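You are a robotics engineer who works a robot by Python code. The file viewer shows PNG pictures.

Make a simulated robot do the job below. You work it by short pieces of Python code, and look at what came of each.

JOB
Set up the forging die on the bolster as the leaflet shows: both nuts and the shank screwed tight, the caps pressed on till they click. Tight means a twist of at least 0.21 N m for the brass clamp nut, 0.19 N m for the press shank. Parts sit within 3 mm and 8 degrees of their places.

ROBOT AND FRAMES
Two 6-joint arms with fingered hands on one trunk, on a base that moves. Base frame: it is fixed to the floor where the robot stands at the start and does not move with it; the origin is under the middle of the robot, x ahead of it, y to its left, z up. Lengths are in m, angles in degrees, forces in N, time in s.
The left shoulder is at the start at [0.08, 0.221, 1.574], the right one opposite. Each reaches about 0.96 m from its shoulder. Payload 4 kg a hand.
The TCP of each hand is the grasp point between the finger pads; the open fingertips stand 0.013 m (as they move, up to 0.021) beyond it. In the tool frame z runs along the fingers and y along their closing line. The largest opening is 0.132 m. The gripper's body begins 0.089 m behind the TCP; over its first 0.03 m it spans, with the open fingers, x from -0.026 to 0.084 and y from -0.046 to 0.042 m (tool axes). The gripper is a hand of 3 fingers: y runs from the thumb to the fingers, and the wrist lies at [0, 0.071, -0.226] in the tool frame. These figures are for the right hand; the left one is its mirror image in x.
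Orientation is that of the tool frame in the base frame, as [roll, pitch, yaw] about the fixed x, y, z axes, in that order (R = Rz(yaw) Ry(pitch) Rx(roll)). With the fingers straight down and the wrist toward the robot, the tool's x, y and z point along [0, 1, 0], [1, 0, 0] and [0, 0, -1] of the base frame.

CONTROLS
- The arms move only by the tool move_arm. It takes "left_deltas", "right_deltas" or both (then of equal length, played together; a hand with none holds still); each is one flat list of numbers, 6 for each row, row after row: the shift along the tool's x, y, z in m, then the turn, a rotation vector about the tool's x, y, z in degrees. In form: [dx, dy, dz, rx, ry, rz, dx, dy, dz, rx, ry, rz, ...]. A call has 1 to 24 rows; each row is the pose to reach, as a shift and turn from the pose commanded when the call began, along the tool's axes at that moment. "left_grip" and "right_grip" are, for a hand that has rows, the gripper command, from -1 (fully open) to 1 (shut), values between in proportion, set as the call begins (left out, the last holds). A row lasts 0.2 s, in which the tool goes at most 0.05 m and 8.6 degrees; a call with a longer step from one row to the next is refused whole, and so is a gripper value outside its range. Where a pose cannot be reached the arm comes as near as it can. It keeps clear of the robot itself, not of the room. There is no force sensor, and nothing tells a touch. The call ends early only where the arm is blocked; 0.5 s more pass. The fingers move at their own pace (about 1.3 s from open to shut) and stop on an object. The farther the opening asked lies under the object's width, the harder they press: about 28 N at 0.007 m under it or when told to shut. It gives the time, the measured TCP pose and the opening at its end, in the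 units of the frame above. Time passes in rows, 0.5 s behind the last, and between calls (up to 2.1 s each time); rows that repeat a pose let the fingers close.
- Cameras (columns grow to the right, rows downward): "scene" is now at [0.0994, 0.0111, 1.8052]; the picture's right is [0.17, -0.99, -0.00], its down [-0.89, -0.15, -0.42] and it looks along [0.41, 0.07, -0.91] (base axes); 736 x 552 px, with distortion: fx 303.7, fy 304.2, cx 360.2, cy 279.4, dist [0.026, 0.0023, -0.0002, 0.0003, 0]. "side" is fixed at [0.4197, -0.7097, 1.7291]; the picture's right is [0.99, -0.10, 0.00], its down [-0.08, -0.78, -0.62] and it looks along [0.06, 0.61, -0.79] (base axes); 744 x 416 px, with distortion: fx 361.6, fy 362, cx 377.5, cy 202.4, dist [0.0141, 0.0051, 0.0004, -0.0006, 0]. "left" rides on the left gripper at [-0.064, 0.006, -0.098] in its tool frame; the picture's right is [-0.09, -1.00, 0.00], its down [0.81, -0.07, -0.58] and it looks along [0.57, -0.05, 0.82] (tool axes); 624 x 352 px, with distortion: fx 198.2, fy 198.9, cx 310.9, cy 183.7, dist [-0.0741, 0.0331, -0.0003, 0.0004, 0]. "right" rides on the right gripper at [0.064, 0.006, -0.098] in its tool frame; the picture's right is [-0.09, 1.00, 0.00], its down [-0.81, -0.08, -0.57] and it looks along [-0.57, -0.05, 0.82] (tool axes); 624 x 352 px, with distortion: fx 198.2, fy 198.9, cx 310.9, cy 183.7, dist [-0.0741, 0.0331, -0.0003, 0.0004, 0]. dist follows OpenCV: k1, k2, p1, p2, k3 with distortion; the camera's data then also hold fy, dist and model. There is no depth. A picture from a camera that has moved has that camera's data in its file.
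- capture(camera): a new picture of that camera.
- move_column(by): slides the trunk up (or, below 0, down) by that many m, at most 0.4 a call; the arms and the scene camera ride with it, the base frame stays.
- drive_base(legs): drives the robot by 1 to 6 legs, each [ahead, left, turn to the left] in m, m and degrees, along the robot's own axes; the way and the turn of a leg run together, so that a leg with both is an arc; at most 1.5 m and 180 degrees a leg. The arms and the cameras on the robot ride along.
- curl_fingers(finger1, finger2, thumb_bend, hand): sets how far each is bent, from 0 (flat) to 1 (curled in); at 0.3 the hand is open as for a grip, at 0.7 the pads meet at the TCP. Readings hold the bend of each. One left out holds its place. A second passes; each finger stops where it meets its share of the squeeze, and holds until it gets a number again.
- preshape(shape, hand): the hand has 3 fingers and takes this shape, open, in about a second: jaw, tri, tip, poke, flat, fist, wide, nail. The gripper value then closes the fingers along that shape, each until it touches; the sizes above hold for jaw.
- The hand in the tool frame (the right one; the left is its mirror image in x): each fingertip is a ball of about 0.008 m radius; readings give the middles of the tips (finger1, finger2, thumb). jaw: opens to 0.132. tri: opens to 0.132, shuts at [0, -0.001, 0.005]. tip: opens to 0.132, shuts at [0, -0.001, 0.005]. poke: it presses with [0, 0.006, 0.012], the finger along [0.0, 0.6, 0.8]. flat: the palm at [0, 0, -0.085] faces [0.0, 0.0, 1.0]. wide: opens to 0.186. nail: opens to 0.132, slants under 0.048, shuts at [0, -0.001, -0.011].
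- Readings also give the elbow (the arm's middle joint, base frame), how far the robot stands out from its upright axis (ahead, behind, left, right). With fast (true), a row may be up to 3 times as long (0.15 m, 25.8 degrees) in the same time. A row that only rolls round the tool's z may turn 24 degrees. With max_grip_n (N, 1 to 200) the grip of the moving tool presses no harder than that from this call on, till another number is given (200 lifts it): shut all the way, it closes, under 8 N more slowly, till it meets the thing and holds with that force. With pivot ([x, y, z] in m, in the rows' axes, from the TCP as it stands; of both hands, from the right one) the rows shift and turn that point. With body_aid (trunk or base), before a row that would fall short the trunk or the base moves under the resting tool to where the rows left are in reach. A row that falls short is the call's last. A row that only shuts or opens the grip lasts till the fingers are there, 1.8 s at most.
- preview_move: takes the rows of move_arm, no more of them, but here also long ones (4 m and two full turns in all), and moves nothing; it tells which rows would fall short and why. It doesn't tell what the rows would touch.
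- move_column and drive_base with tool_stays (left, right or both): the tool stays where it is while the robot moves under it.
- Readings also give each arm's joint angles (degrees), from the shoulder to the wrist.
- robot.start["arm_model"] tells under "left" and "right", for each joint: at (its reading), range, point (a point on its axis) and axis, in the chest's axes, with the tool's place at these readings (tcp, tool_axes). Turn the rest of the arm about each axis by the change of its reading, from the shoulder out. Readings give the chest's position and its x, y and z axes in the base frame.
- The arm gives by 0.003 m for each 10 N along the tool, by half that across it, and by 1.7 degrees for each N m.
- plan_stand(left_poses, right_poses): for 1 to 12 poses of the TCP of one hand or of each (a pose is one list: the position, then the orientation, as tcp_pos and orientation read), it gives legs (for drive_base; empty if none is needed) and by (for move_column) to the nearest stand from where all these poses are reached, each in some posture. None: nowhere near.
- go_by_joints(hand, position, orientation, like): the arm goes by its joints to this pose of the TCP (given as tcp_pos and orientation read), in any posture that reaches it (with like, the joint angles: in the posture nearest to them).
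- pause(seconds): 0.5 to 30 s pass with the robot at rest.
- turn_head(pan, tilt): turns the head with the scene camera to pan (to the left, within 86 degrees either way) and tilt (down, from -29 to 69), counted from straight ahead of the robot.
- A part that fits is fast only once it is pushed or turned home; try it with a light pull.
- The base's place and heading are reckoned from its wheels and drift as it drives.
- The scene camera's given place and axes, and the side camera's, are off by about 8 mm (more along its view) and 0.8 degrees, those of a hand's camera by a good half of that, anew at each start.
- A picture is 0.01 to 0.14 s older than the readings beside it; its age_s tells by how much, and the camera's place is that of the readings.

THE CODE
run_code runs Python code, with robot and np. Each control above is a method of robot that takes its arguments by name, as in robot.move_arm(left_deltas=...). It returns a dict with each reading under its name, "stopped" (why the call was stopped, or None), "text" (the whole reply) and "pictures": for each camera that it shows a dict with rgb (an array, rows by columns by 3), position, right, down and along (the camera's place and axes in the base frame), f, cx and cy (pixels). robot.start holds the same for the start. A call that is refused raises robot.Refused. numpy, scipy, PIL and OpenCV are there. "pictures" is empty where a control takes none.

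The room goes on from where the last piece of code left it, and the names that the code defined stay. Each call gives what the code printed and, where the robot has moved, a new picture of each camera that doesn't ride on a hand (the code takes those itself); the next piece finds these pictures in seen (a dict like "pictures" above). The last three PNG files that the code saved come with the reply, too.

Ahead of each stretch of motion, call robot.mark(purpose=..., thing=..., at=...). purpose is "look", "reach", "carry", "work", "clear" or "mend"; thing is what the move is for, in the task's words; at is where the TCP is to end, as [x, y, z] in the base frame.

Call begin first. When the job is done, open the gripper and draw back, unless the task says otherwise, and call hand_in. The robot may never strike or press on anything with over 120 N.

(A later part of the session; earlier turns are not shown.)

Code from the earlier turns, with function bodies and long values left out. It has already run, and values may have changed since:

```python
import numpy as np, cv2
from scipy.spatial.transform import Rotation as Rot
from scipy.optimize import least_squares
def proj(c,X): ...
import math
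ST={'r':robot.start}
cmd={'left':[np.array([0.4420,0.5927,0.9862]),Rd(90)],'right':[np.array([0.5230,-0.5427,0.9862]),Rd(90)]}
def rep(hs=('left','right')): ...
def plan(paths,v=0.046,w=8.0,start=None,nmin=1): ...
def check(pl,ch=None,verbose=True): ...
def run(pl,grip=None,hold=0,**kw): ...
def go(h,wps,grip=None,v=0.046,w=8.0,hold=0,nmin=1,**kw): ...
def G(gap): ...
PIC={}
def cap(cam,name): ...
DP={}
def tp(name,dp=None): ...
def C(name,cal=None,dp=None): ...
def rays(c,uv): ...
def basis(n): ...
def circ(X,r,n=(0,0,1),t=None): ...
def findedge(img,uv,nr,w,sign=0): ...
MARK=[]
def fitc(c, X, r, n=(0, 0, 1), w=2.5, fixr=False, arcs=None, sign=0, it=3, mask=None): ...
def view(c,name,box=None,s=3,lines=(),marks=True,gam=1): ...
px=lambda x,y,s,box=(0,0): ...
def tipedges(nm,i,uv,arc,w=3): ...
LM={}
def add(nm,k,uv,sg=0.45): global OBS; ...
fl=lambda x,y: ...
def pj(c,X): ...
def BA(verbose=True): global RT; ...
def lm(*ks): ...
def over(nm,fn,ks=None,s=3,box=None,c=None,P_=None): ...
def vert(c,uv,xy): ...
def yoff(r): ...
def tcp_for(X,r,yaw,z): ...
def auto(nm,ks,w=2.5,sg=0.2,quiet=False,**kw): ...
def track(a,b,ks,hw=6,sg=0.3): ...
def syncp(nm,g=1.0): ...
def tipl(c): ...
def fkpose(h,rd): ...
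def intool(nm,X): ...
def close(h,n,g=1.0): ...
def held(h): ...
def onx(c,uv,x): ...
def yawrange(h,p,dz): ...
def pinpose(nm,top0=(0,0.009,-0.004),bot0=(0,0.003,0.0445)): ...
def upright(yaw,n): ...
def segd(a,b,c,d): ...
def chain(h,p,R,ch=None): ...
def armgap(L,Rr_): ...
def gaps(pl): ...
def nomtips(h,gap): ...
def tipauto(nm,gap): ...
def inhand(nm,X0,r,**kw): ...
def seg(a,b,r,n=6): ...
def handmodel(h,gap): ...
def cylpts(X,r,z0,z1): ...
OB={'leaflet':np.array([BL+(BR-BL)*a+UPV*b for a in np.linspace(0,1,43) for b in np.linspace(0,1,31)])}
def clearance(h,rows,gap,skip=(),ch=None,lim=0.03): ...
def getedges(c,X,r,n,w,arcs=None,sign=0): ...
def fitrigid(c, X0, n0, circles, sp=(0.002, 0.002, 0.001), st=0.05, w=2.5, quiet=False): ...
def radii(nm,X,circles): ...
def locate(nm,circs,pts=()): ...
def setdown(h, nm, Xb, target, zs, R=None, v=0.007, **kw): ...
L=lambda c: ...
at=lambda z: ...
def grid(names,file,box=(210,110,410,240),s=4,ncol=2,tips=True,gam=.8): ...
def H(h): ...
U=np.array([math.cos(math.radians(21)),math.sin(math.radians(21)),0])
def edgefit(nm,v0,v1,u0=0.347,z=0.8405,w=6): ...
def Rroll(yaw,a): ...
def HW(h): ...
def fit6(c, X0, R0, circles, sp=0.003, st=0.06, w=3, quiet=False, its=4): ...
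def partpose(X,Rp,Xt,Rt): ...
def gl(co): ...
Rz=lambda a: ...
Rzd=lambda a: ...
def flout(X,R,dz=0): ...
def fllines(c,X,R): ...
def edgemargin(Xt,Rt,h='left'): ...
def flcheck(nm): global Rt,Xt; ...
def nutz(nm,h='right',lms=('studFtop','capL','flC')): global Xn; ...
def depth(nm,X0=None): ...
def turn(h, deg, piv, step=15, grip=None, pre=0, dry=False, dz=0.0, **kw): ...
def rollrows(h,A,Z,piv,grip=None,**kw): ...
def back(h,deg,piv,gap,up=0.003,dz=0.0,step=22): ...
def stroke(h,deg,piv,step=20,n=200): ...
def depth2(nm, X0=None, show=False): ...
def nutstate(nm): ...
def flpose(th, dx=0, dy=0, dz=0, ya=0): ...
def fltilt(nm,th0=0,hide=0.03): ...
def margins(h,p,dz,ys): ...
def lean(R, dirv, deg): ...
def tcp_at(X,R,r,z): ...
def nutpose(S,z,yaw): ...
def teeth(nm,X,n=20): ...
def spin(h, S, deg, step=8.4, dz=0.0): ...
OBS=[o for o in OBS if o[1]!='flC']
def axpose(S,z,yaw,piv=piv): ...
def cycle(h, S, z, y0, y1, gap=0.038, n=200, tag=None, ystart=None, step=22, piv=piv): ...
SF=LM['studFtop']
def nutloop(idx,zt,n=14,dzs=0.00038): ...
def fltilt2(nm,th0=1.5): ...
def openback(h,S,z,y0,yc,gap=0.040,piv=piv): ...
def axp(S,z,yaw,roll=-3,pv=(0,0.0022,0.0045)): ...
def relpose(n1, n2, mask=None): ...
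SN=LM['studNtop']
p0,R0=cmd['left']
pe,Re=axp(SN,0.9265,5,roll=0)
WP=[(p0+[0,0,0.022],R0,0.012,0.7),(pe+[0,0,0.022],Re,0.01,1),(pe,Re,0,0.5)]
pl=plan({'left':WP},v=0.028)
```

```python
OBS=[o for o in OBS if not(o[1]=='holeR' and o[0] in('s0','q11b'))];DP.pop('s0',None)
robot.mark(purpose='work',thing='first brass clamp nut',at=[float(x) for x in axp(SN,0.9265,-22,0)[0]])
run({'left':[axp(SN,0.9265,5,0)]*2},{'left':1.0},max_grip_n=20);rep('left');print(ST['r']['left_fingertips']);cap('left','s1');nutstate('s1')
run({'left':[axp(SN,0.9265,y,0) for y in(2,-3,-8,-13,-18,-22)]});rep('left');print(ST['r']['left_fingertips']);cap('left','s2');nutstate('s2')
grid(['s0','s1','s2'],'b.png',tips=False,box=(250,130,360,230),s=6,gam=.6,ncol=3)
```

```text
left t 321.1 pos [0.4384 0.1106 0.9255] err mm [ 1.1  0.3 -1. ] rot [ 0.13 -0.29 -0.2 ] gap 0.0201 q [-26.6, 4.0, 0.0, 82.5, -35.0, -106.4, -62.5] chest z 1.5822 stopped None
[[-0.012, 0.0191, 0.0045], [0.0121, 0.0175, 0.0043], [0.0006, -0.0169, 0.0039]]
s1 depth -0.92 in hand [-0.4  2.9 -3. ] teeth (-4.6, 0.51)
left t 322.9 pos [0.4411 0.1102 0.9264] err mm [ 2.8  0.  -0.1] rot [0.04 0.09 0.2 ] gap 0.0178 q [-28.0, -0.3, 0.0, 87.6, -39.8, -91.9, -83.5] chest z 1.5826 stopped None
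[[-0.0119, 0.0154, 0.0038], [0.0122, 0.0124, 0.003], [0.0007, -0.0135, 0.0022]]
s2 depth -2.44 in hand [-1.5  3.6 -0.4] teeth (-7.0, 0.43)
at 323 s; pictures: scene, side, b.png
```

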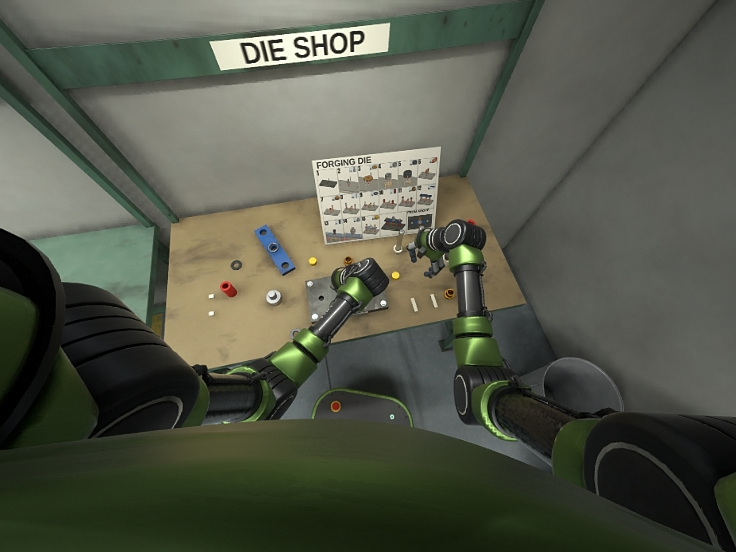

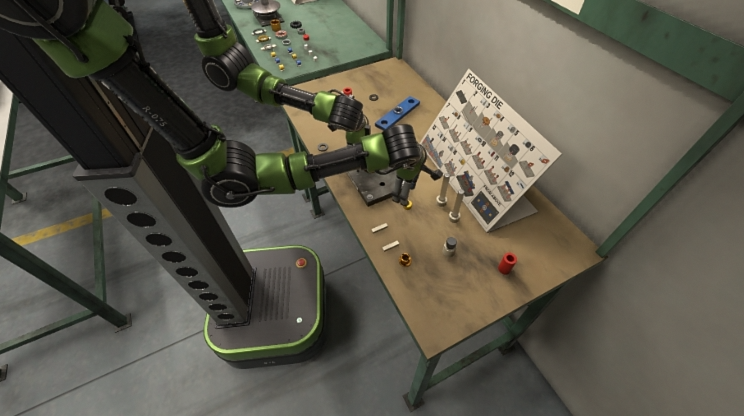

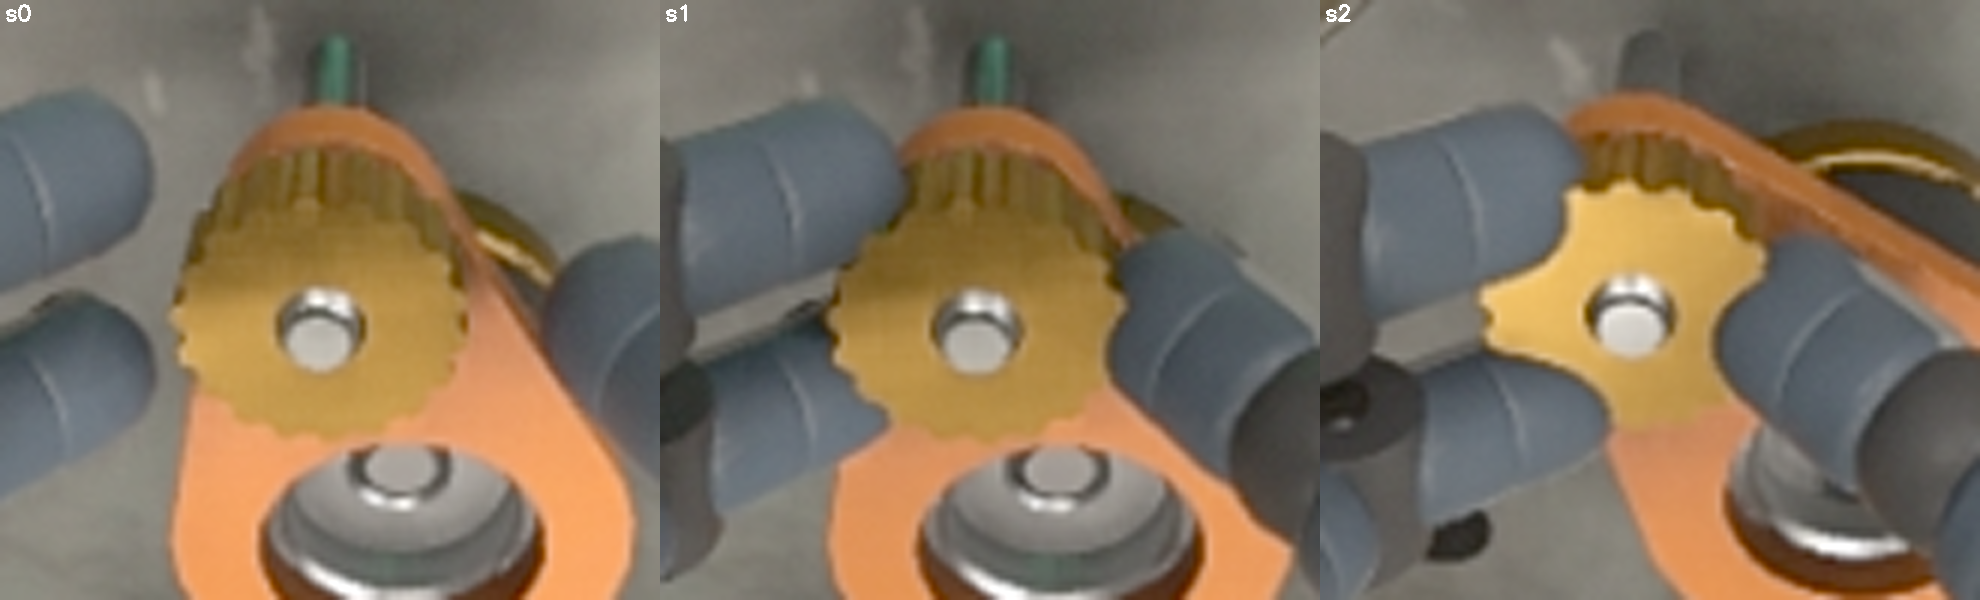

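```python
run({'left':[axp(SN,0.9262,y,0) for y in(-25,-28,-31)]});rep('left');print(ST['r']['left_fingertips']);cap('left','s3');nutstate('s3')
grid(['s2','s3'],'b.png',tips=False,box=(250,130,360,230),s=8,gam=.7)
```

```text
left t 323.9 pos [0.4408 0.11   0.925 ] err mm [ 2.2 -0.  -1.2] rot [0.  0.  0.4] gap 0.018 q [-28.1, -1.9, 0.0, 89.2, -40.2, -86.3, -90.1] chest z 1.5826 stopped None
[[-0.0114, 0.0168, 0.0039], [0.0117, 0.0095, 0.0032], [0.0003, -0.0121, 0.0012]]
s3 depth -2.9 in hand [-2.6  3.6 -0.8] teeth (-2.1, 0.15)
at 324 s; pictures: scene, side, b.png
```

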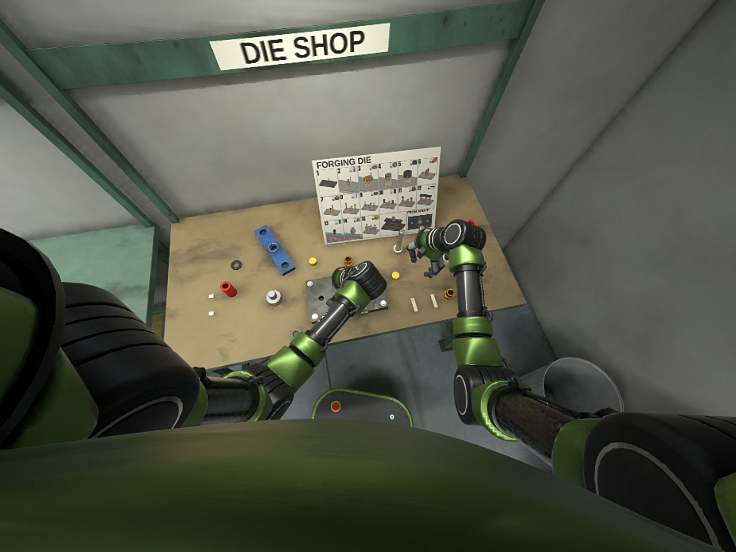

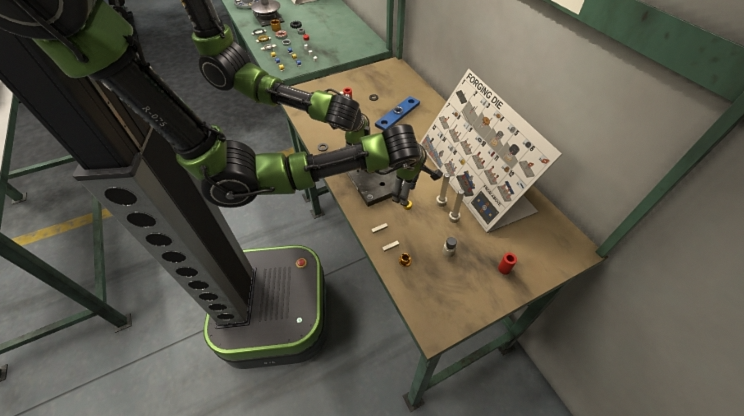

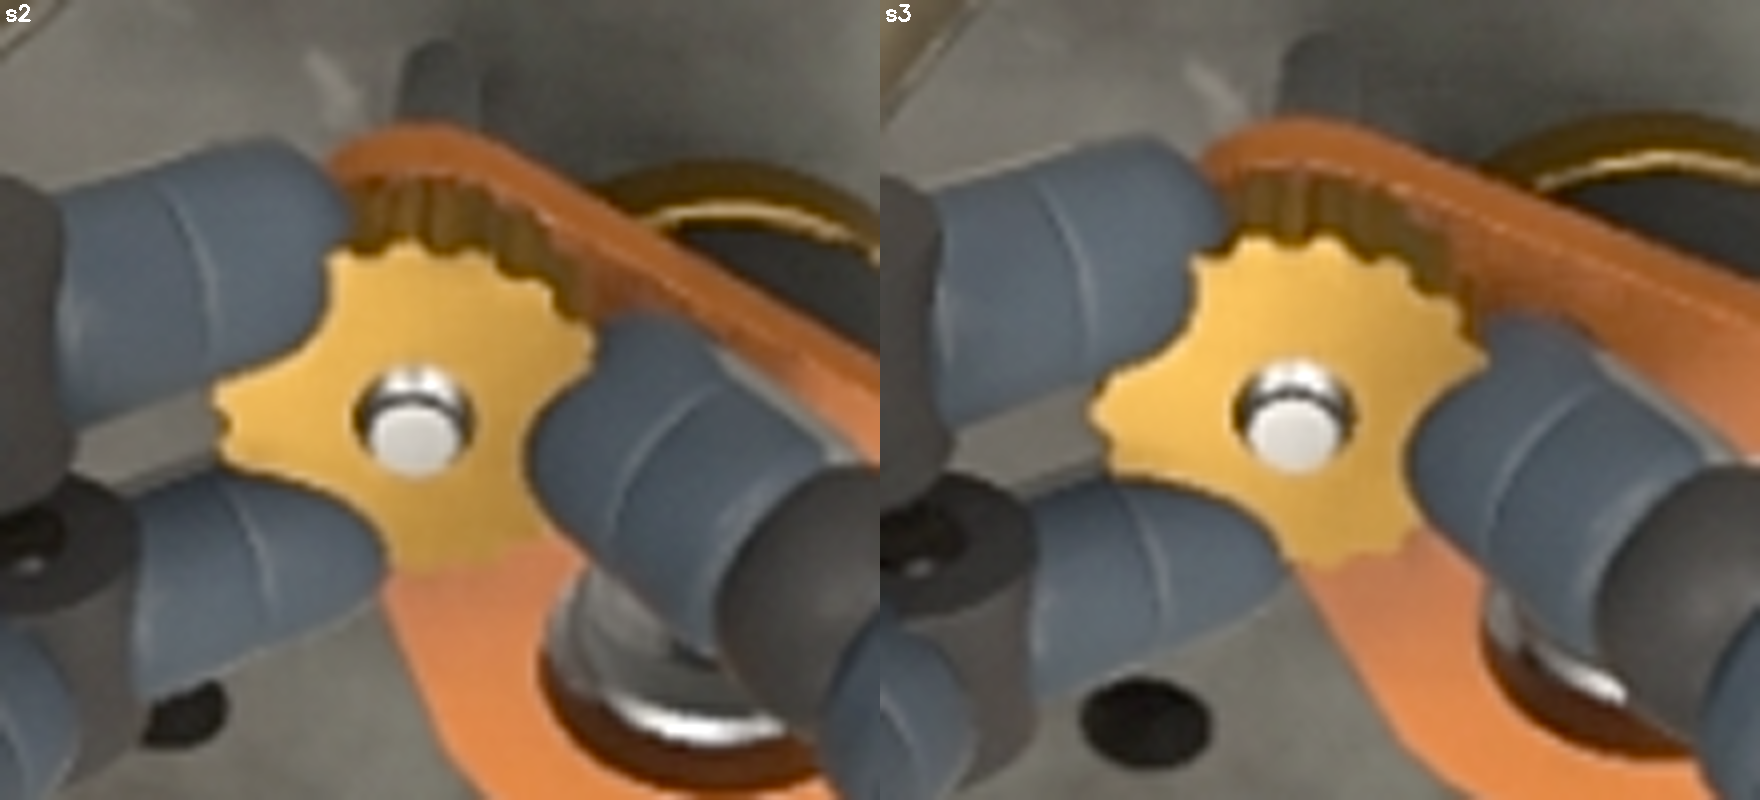

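```python
run({'left':[axp(SN,0.9262,-31,0)]},{'left':G(0.040)});rep('left');cap('left','s4');nutstate('s4')
print('twisting->released',relpose('s3','s4'))
view(C('s4'),'a.png',s=2,gam=.8);grid(['s0','s4'],'b.png',tips=False,box=(250,130,360,230),s=8,gam=.7)
```

```text
left t 325.3 pos [0.4393 0.1108 0.9265] err mm [0.7 0.8 0.3] rot [ 0.22 -0.02  0.2 ] gap 0.0412 q [-28.2, -2.2, 0.0, 89.6, -40.3, -86.3, -90.3] chest z 1.5829 stopped None
s4 depth -2.45 in hand [-0.6  2.5 -0.6] teeth (4.6, 0.38)
twisting->released (array([-2.05,  0.52, -0.24]), array([ 0.39, -0.14, -0.36]), 89, 1.54)
at 325 s; pictures: scene, side, a.png, b.png
```

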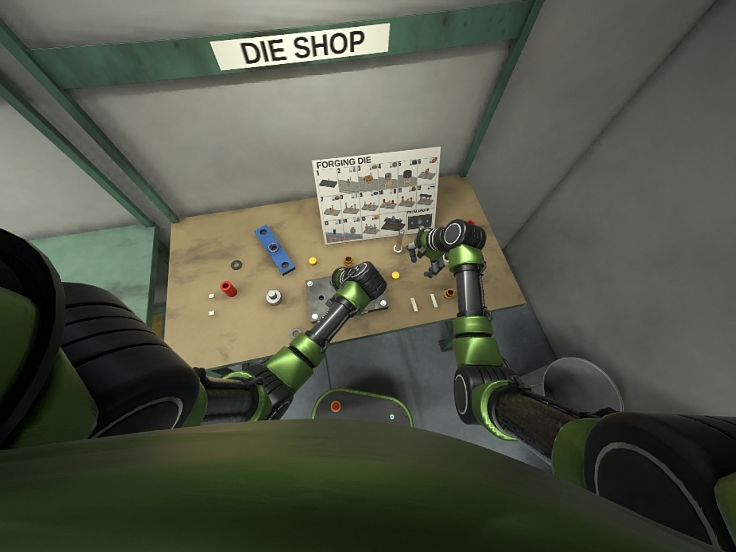

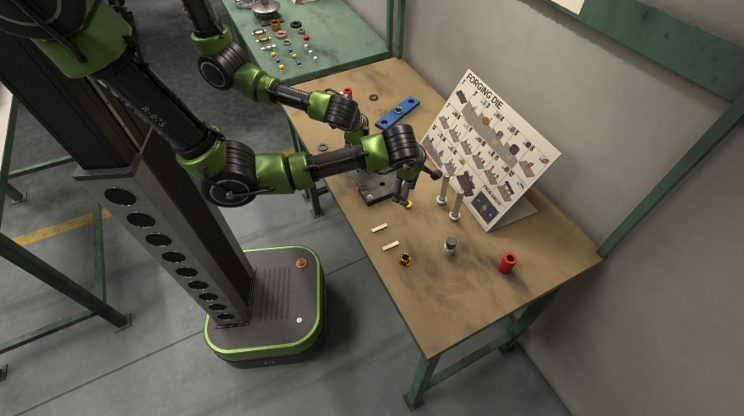

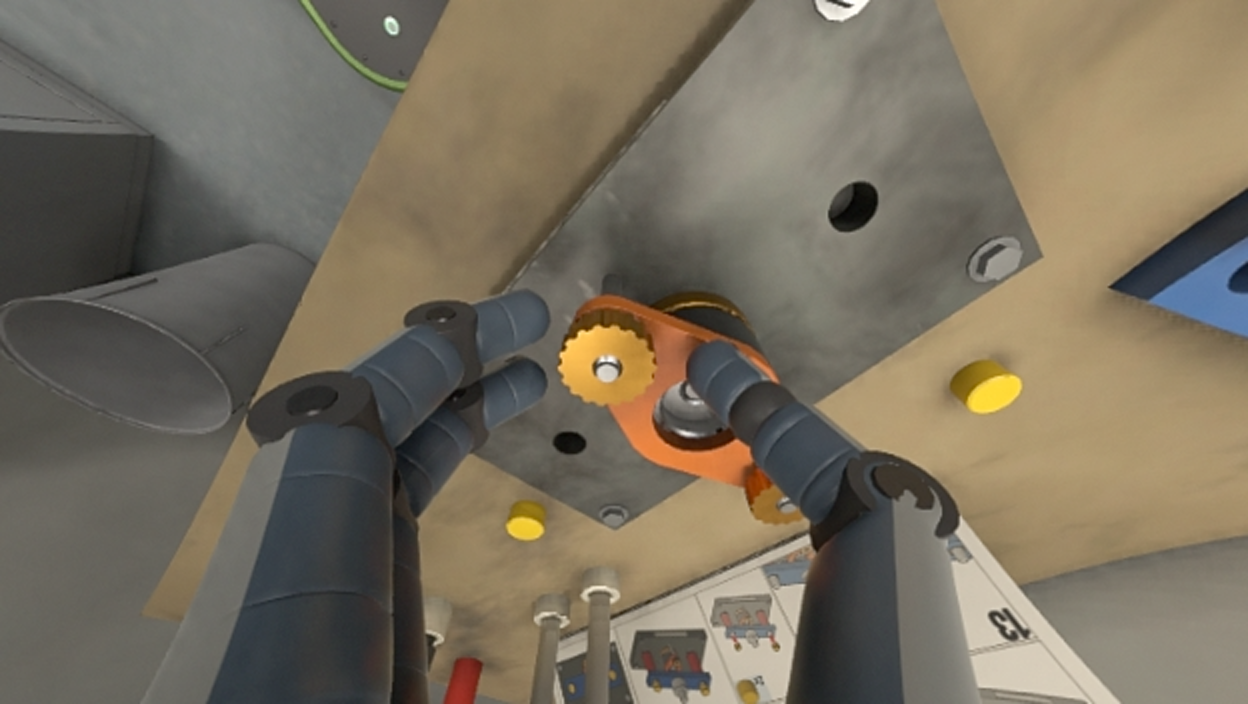

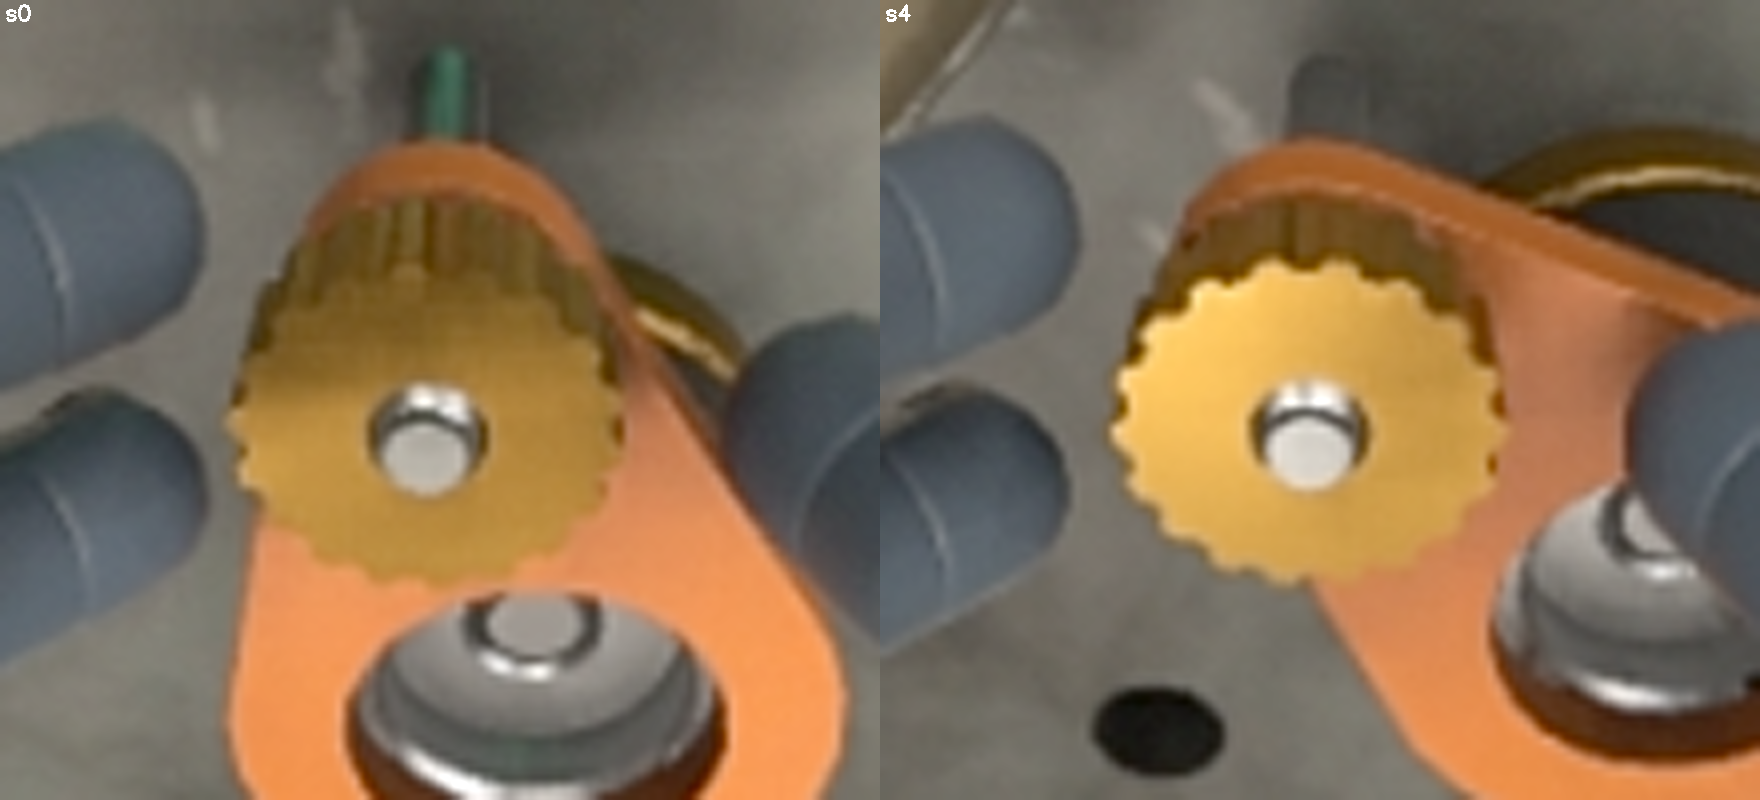

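```python
def relpose(n1,n2):
    c1,c2=C(n1),C(n2);g=[cv2.cvtColor(PIC[n]['rgb'],cv2.COLOR_RGB2GRAY) for n in(n1,n2)]
    P=cv2.goodFeaturesToTrack(g[0],400,0.005,5);Q,st,er=cv2.calcOpticalFlowPyrLK(g[0],g[1],P,None,winSize=(13,13),maxLevel=2)
    P,Q=P[st[:,0]==1,0],Q[st[:,0]==1,0];keep=~((np.abs(P[:,0]-312)<75+(P[:,1]-130)*0.6)&(P[:,1]>125));P,Q=P[keep],Q[keep]
    d=rays(c1,P);o=np.array(c1['position']);X=o+d*((0.855-o[2])/d[:,2])[:,None];ok=(d[:,2]<-0.15)&(X@U>0.35)&(X@U<0.69);P,Q,X=P[ok],Q[ok],X[ok];p=tp(n1)[0]
    f=lambda x:(pj(c1,p+(X-p-x[:3])@Rot.from_rotvec(x[3:]).as_matrix())-Q).ravel()
    s=least_squares(lambda x:np.r_[f(x),x[:3]/.02,x[3:]/.1],np.zeros(6),loss='cauchy',f_scale=.15,x_scale=[1e-3]*3+[1e-2]*3)
    return (s.x[:3]*1e3).round(2),np.degrees(s.x[3:]).round(2),len(P),round(float(np.median(np.abs(f(s.x)))),2)
print(relpose('s3','s4'),relpose('q13c','q13d'))
def tighten(h,S,z,y0,deg,roll=0,n=200,off=0.002,pv=(0,0.0024,0.0045),tag='t',gap=0.040):
    run({h:[axp(S,z,y0,roll,pv)]*3},{h:1.0},max_grip_n=n);print(ST['r'][h+'_fingertips'])
    k=math.ceil(deg/4);rows=[]
    for i in range(1,k+1):
        p_,R_=axp(S,z,y0-deg*i/k,roll,pv);rows.append((p_-R_[:,0]*off*min(1,i/2),R_))
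    run({h:rows});rep(h);print(ST['r'][h+'_fingertips']);cap(h,tag+'c')
    run({h:[tuple(cmd[h])]},{h:G(gap)});rep(h);cap(h,tag+'d');print('twisting->released',relpose(tag+'c',tag+'d'))
tighten('left',SN,0.9258,-31,18,tag='s5');nutstate('s5d')
grid(['s4','s5c','s5d'],'b.png',tips=False,box=(250,130,360,230),s=6,gam=.7,ncol=3)
```

```text
(array([-2.86,  0.2 ,  1.19]), array([ 0.24, -0.02, -0.47]), 74, 0.22) (array([-1.36, -0.66, -0.78]), array([-0.02,  0.18, -0.41]), 165, 0.47)
[[-0.0126, 0.0132, 0.0055], [0.012, 0.0114, 0.0047], [0.0002, -0.0142, 0.0025]]
left t 329.2 pos [0.4425 0.1148 0.9336] err mm [4.5 3.6 7.8] rot [ 0.44 -0.95  0.7 ] gap 0.0079 q [-27.3, -5.7, 0.0, 94.0, -39.5, -74.7, -104.8] chest z 1.5832 stopped None
[[-0.0116, -0.0078, -0.0038], [0.0123, 0.0193, 0.0083], [-0.0006, -0.0063, -0.0008]]
left t 330.6 pos [0.4377 0.1127 0.9275] err mm [-0.3  1.5  1.7] rot [ 0.27 -0.16  0.3 ] gap 0.0553 q [-27.3, -5.7, 0.0, 93.3, -38.7, -74.4, -105.2] chest z 1.581 stopped None
twisting->released (array([-5.63, -1.34, -6.07]), array([-0.7 ,  0.29, -0.4 ]), 40, 0.25)
s5d depth -2.53 in hand [3.2 2.9 0.6] teeth (-0.6, 0.48)
at 331 s; pictures: scene, side, b.png
```

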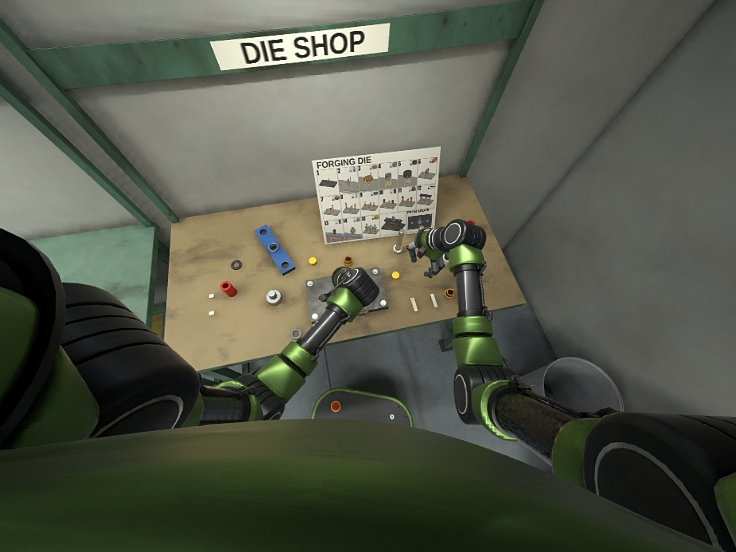

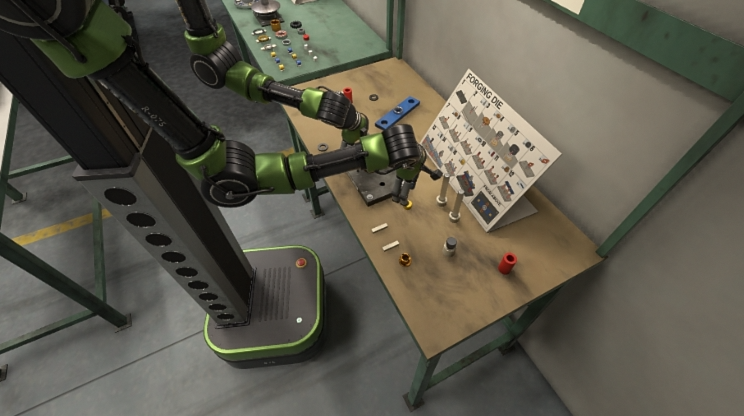

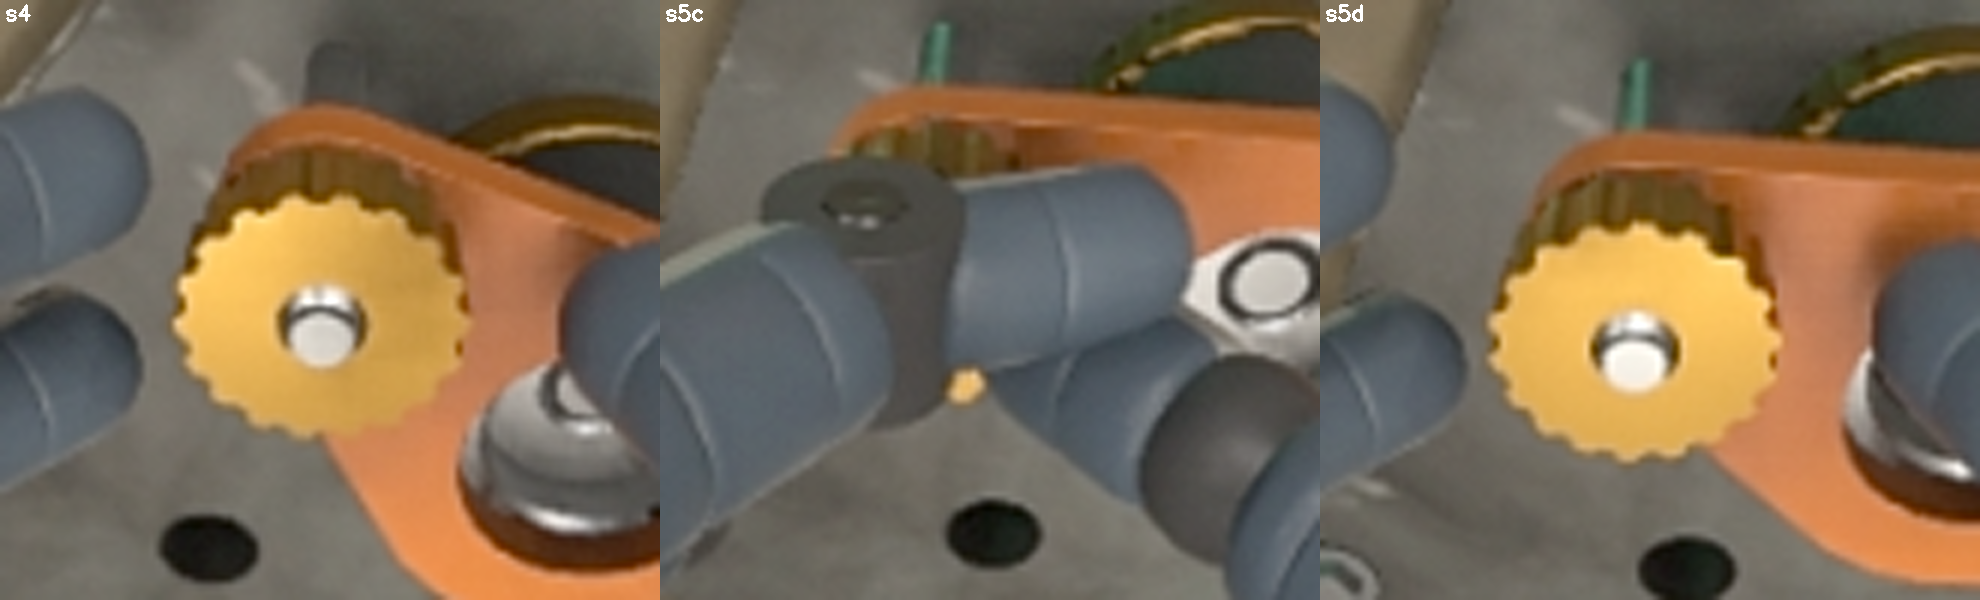

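```python
import inspect
print(rep(ST['r']) if callable(rep) else '')
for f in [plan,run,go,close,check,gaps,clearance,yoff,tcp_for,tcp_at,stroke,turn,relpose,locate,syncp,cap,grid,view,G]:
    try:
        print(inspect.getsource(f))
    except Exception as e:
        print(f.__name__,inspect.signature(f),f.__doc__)
print(LM)
print(OB)
```

```text
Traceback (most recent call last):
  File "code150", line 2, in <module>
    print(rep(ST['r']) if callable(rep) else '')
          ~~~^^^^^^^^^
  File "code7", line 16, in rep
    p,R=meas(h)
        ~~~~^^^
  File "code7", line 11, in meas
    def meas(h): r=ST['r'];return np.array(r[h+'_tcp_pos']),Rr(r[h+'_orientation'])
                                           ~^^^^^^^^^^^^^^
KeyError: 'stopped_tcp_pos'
at 331 s; pictures: none, as the robot has not moved
```

```python
import inspect,dis
names=['upd','rep','HW','Rd','Rroll','lean','G','plan','check','gaps','clearance','run','go','close','yoff','tcp_for','tcp_at','partpose','setdown','aik','yawrange','margins','turn','back','stroke','cycle','openback','spin','axp','axpose','relpose','cap','C','camtool','tp','syncp','onz','tri','proj','circ','px','fitc','inhand','fit6','fitrigid','view','grid','locate','auto','add','BA','meas']
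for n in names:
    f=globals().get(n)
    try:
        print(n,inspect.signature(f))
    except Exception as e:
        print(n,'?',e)
print({k:np.round(v,4).tolist() for k,v in LM.items()})
print({k:(np.shape(v),np.round(np.mean(v,0),3).tolist(),round(float(np.max(np.array(v)[:,2])),3)) for k,v in OB.items()})
print(list(PIC.keys())[-30:])
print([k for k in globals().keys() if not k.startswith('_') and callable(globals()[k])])
```

```text
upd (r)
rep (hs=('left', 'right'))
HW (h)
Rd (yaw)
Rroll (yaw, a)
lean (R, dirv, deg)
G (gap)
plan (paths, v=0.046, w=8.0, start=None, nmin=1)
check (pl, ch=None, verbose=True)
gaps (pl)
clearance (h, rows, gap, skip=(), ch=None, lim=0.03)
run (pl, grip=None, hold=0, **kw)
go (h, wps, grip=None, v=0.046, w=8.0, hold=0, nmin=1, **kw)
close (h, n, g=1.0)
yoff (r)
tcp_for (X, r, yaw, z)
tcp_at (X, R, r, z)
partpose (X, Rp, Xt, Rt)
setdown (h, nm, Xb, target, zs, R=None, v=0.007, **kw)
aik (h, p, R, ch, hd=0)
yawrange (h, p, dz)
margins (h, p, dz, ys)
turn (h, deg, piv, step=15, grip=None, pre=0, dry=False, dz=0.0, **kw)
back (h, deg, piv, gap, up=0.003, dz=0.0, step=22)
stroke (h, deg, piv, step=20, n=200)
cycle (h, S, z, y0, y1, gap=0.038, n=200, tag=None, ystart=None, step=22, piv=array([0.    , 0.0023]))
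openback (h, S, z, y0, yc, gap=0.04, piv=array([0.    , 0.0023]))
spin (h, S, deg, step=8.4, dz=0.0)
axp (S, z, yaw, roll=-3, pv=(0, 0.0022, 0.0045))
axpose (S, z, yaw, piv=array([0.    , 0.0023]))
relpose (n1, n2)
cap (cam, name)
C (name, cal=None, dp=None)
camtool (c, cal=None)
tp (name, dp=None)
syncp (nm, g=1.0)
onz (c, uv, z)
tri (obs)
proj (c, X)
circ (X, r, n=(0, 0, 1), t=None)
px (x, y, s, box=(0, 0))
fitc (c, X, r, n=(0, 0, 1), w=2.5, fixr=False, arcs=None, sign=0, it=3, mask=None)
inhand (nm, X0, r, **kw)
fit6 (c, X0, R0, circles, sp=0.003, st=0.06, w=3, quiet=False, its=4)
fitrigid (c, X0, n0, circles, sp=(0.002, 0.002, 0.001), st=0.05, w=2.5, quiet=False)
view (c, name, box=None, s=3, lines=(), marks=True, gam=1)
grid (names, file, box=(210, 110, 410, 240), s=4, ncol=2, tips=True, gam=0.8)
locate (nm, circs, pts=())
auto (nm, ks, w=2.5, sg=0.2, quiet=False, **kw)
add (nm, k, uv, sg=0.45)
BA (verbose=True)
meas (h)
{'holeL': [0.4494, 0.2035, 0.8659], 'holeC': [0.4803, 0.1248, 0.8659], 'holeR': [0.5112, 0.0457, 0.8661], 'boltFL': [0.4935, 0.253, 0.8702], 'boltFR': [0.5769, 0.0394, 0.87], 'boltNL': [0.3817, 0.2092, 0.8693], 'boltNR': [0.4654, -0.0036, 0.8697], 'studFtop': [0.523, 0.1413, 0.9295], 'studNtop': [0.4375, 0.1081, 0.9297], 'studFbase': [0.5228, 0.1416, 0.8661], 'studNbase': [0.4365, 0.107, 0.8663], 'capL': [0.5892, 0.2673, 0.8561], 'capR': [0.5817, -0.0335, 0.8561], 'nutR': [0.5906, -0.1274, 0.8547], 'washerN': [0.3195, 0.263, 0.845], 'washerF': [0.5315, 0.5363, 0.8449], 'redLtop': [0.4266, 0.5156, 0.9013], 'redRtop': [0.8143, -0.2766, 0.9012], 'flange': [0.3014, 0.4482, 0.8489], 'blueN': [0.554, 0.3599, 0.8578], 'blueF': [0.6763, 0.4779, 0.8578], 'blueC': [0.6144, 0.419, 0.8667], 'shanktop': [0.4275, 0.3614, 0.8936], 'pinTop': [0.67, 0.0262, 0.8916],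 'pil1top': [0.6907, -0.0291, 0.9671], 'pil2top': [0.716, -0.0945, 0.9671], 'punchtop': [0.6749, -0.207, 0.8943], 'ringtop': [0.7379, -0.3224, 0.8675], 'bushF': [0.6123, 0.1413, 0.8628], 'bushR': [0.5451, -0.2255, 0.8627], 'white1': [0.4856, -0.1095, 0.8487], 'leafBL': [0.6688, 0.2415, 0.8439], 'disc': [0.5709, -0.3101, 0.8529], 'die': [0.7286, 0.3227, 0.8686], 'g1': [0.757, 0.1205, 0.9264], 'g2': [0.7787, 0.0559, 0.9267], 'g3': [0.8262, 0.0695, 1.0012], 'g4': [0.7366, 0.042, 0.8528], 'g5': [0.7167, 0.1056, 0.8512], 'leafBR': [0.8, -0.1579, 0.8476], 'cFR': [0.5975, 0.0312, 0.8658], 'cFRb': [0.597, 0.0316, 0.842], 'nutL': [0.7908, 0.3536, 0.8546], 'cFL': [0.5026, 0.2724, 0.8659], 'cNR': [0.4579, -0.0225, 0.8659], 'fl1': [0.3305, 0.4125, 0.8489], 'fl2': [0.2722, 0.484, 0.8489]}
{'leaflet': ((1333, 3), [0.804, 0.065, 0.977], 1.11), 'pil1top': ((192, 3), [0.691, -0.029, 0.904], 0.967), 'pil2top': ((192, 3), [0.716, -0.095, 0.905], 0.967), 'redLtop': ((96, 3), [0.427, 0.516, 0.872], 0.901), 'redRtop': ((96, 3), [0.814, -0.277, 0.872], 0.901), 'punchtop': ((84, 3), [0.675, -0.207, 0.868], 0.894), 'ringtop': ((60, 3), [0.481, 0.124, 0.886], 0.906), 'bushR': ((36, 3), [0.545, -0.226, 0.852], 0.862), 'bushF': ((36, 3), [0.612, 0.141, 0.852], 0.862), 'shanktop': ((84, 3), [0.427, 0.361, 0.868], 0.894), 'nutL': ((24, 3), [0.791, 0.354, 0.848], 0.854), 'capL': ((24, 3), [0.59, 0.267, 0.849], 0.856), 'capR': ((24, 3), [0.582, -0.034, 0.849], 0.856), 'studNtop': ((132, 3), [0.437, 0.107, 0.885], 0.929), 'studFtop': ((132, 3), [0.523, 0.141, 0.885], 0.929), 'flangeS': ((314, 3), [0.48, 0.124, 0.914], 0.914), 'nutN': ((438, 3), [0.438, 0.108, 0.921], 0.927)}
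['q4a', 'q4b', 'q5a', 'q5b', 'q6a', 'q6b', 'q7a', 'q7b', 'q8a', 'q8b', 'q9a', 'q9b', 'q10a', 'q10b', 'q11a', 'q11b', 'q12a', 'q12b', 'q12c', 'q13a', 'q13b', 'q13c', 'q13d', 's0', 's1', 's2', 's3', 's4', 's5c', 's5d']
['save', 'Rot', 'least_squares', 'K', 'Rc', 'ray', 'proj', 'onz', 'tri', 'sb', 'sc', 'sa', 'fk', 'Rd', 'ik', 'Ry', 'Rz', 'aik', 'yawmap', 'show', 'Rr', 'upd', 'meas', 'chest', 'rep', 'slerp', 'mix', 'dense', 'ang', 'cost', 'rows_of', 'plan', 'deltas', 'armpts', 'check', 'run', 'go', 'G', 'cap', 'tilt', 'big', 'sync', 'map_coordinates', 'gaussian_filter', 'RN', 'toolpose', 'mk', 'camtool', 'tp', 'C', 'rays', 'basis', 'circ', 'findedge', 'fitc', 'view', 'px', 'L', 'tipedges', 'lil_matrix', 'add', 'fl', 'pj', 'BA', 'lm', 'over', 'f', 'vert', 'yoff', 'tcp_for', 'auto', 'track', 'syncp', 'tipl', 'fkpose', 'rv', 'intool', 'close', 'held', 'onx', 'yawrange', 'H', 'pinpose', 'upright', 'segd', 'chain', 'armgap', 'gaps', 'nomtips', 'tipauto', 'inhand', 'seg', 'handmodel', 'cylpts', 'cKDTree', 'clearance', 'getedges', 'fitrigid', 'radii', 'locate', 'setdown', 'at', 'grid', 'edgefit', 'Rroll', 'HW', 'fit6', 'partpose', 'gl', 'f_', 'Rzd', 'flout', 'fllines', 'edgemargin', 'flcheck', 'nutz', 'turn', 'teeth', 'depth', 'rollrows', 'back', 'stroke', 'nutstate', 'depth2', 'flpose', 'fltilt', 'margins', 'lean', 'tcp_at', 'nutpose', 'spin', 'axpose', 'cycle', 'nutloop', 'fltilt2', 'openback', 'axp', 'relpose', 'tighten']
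at 331 s; pictures: none, as the robot has not moved
```

```python
from PIL import Image
rep()
for cam in ['scene','side','left','right']:
    cap(cam,'t0'+cam)
def up(name,file,s=2,box=None):
    im=Image.fromarray(PIC[name]['rgb'])
    if box: im=im.crop(box)
    im=im.resize((int(im.width*s),int(im.height*s)),Image.LANCZOS); im.save(file)
up('t0scene','a.png',2); up('t0side','b.png',2); up('t0right','c.png',2)
print(PIC['t0scene'].keys())
```

```text
left t 330.6 pos [0.4377 0.1127 0.9275] err mm [-0.3  1.5  1.7] rot [ 0.27 -0.16  0.3 ] gap 0.0553 q [-27.3, -5.7, 0.0, 93.3, -38.7, -74.4, -105.2] chest z 1.581 stopped None
right t 330.6 pos [ 0.5596 -0.1027  0.9911] err mm [-0.4 -2.7  1.1] rot [0.06 0.44 0.2 ] gap 0.0404 q [-7.9, 9.7, 0.0, 86.2, 30.4, -69.4, 128.7] chest z 1.581 stopped None
dict_keys(['position', 'right', 'down', 'along', 'f', 'cx', 'cy', 'fy', 'dist', 'model', 'age_s', 'rgb', 'cam', 'rd'])
at 331 s; pictures: a.png, b.png, c.png
```

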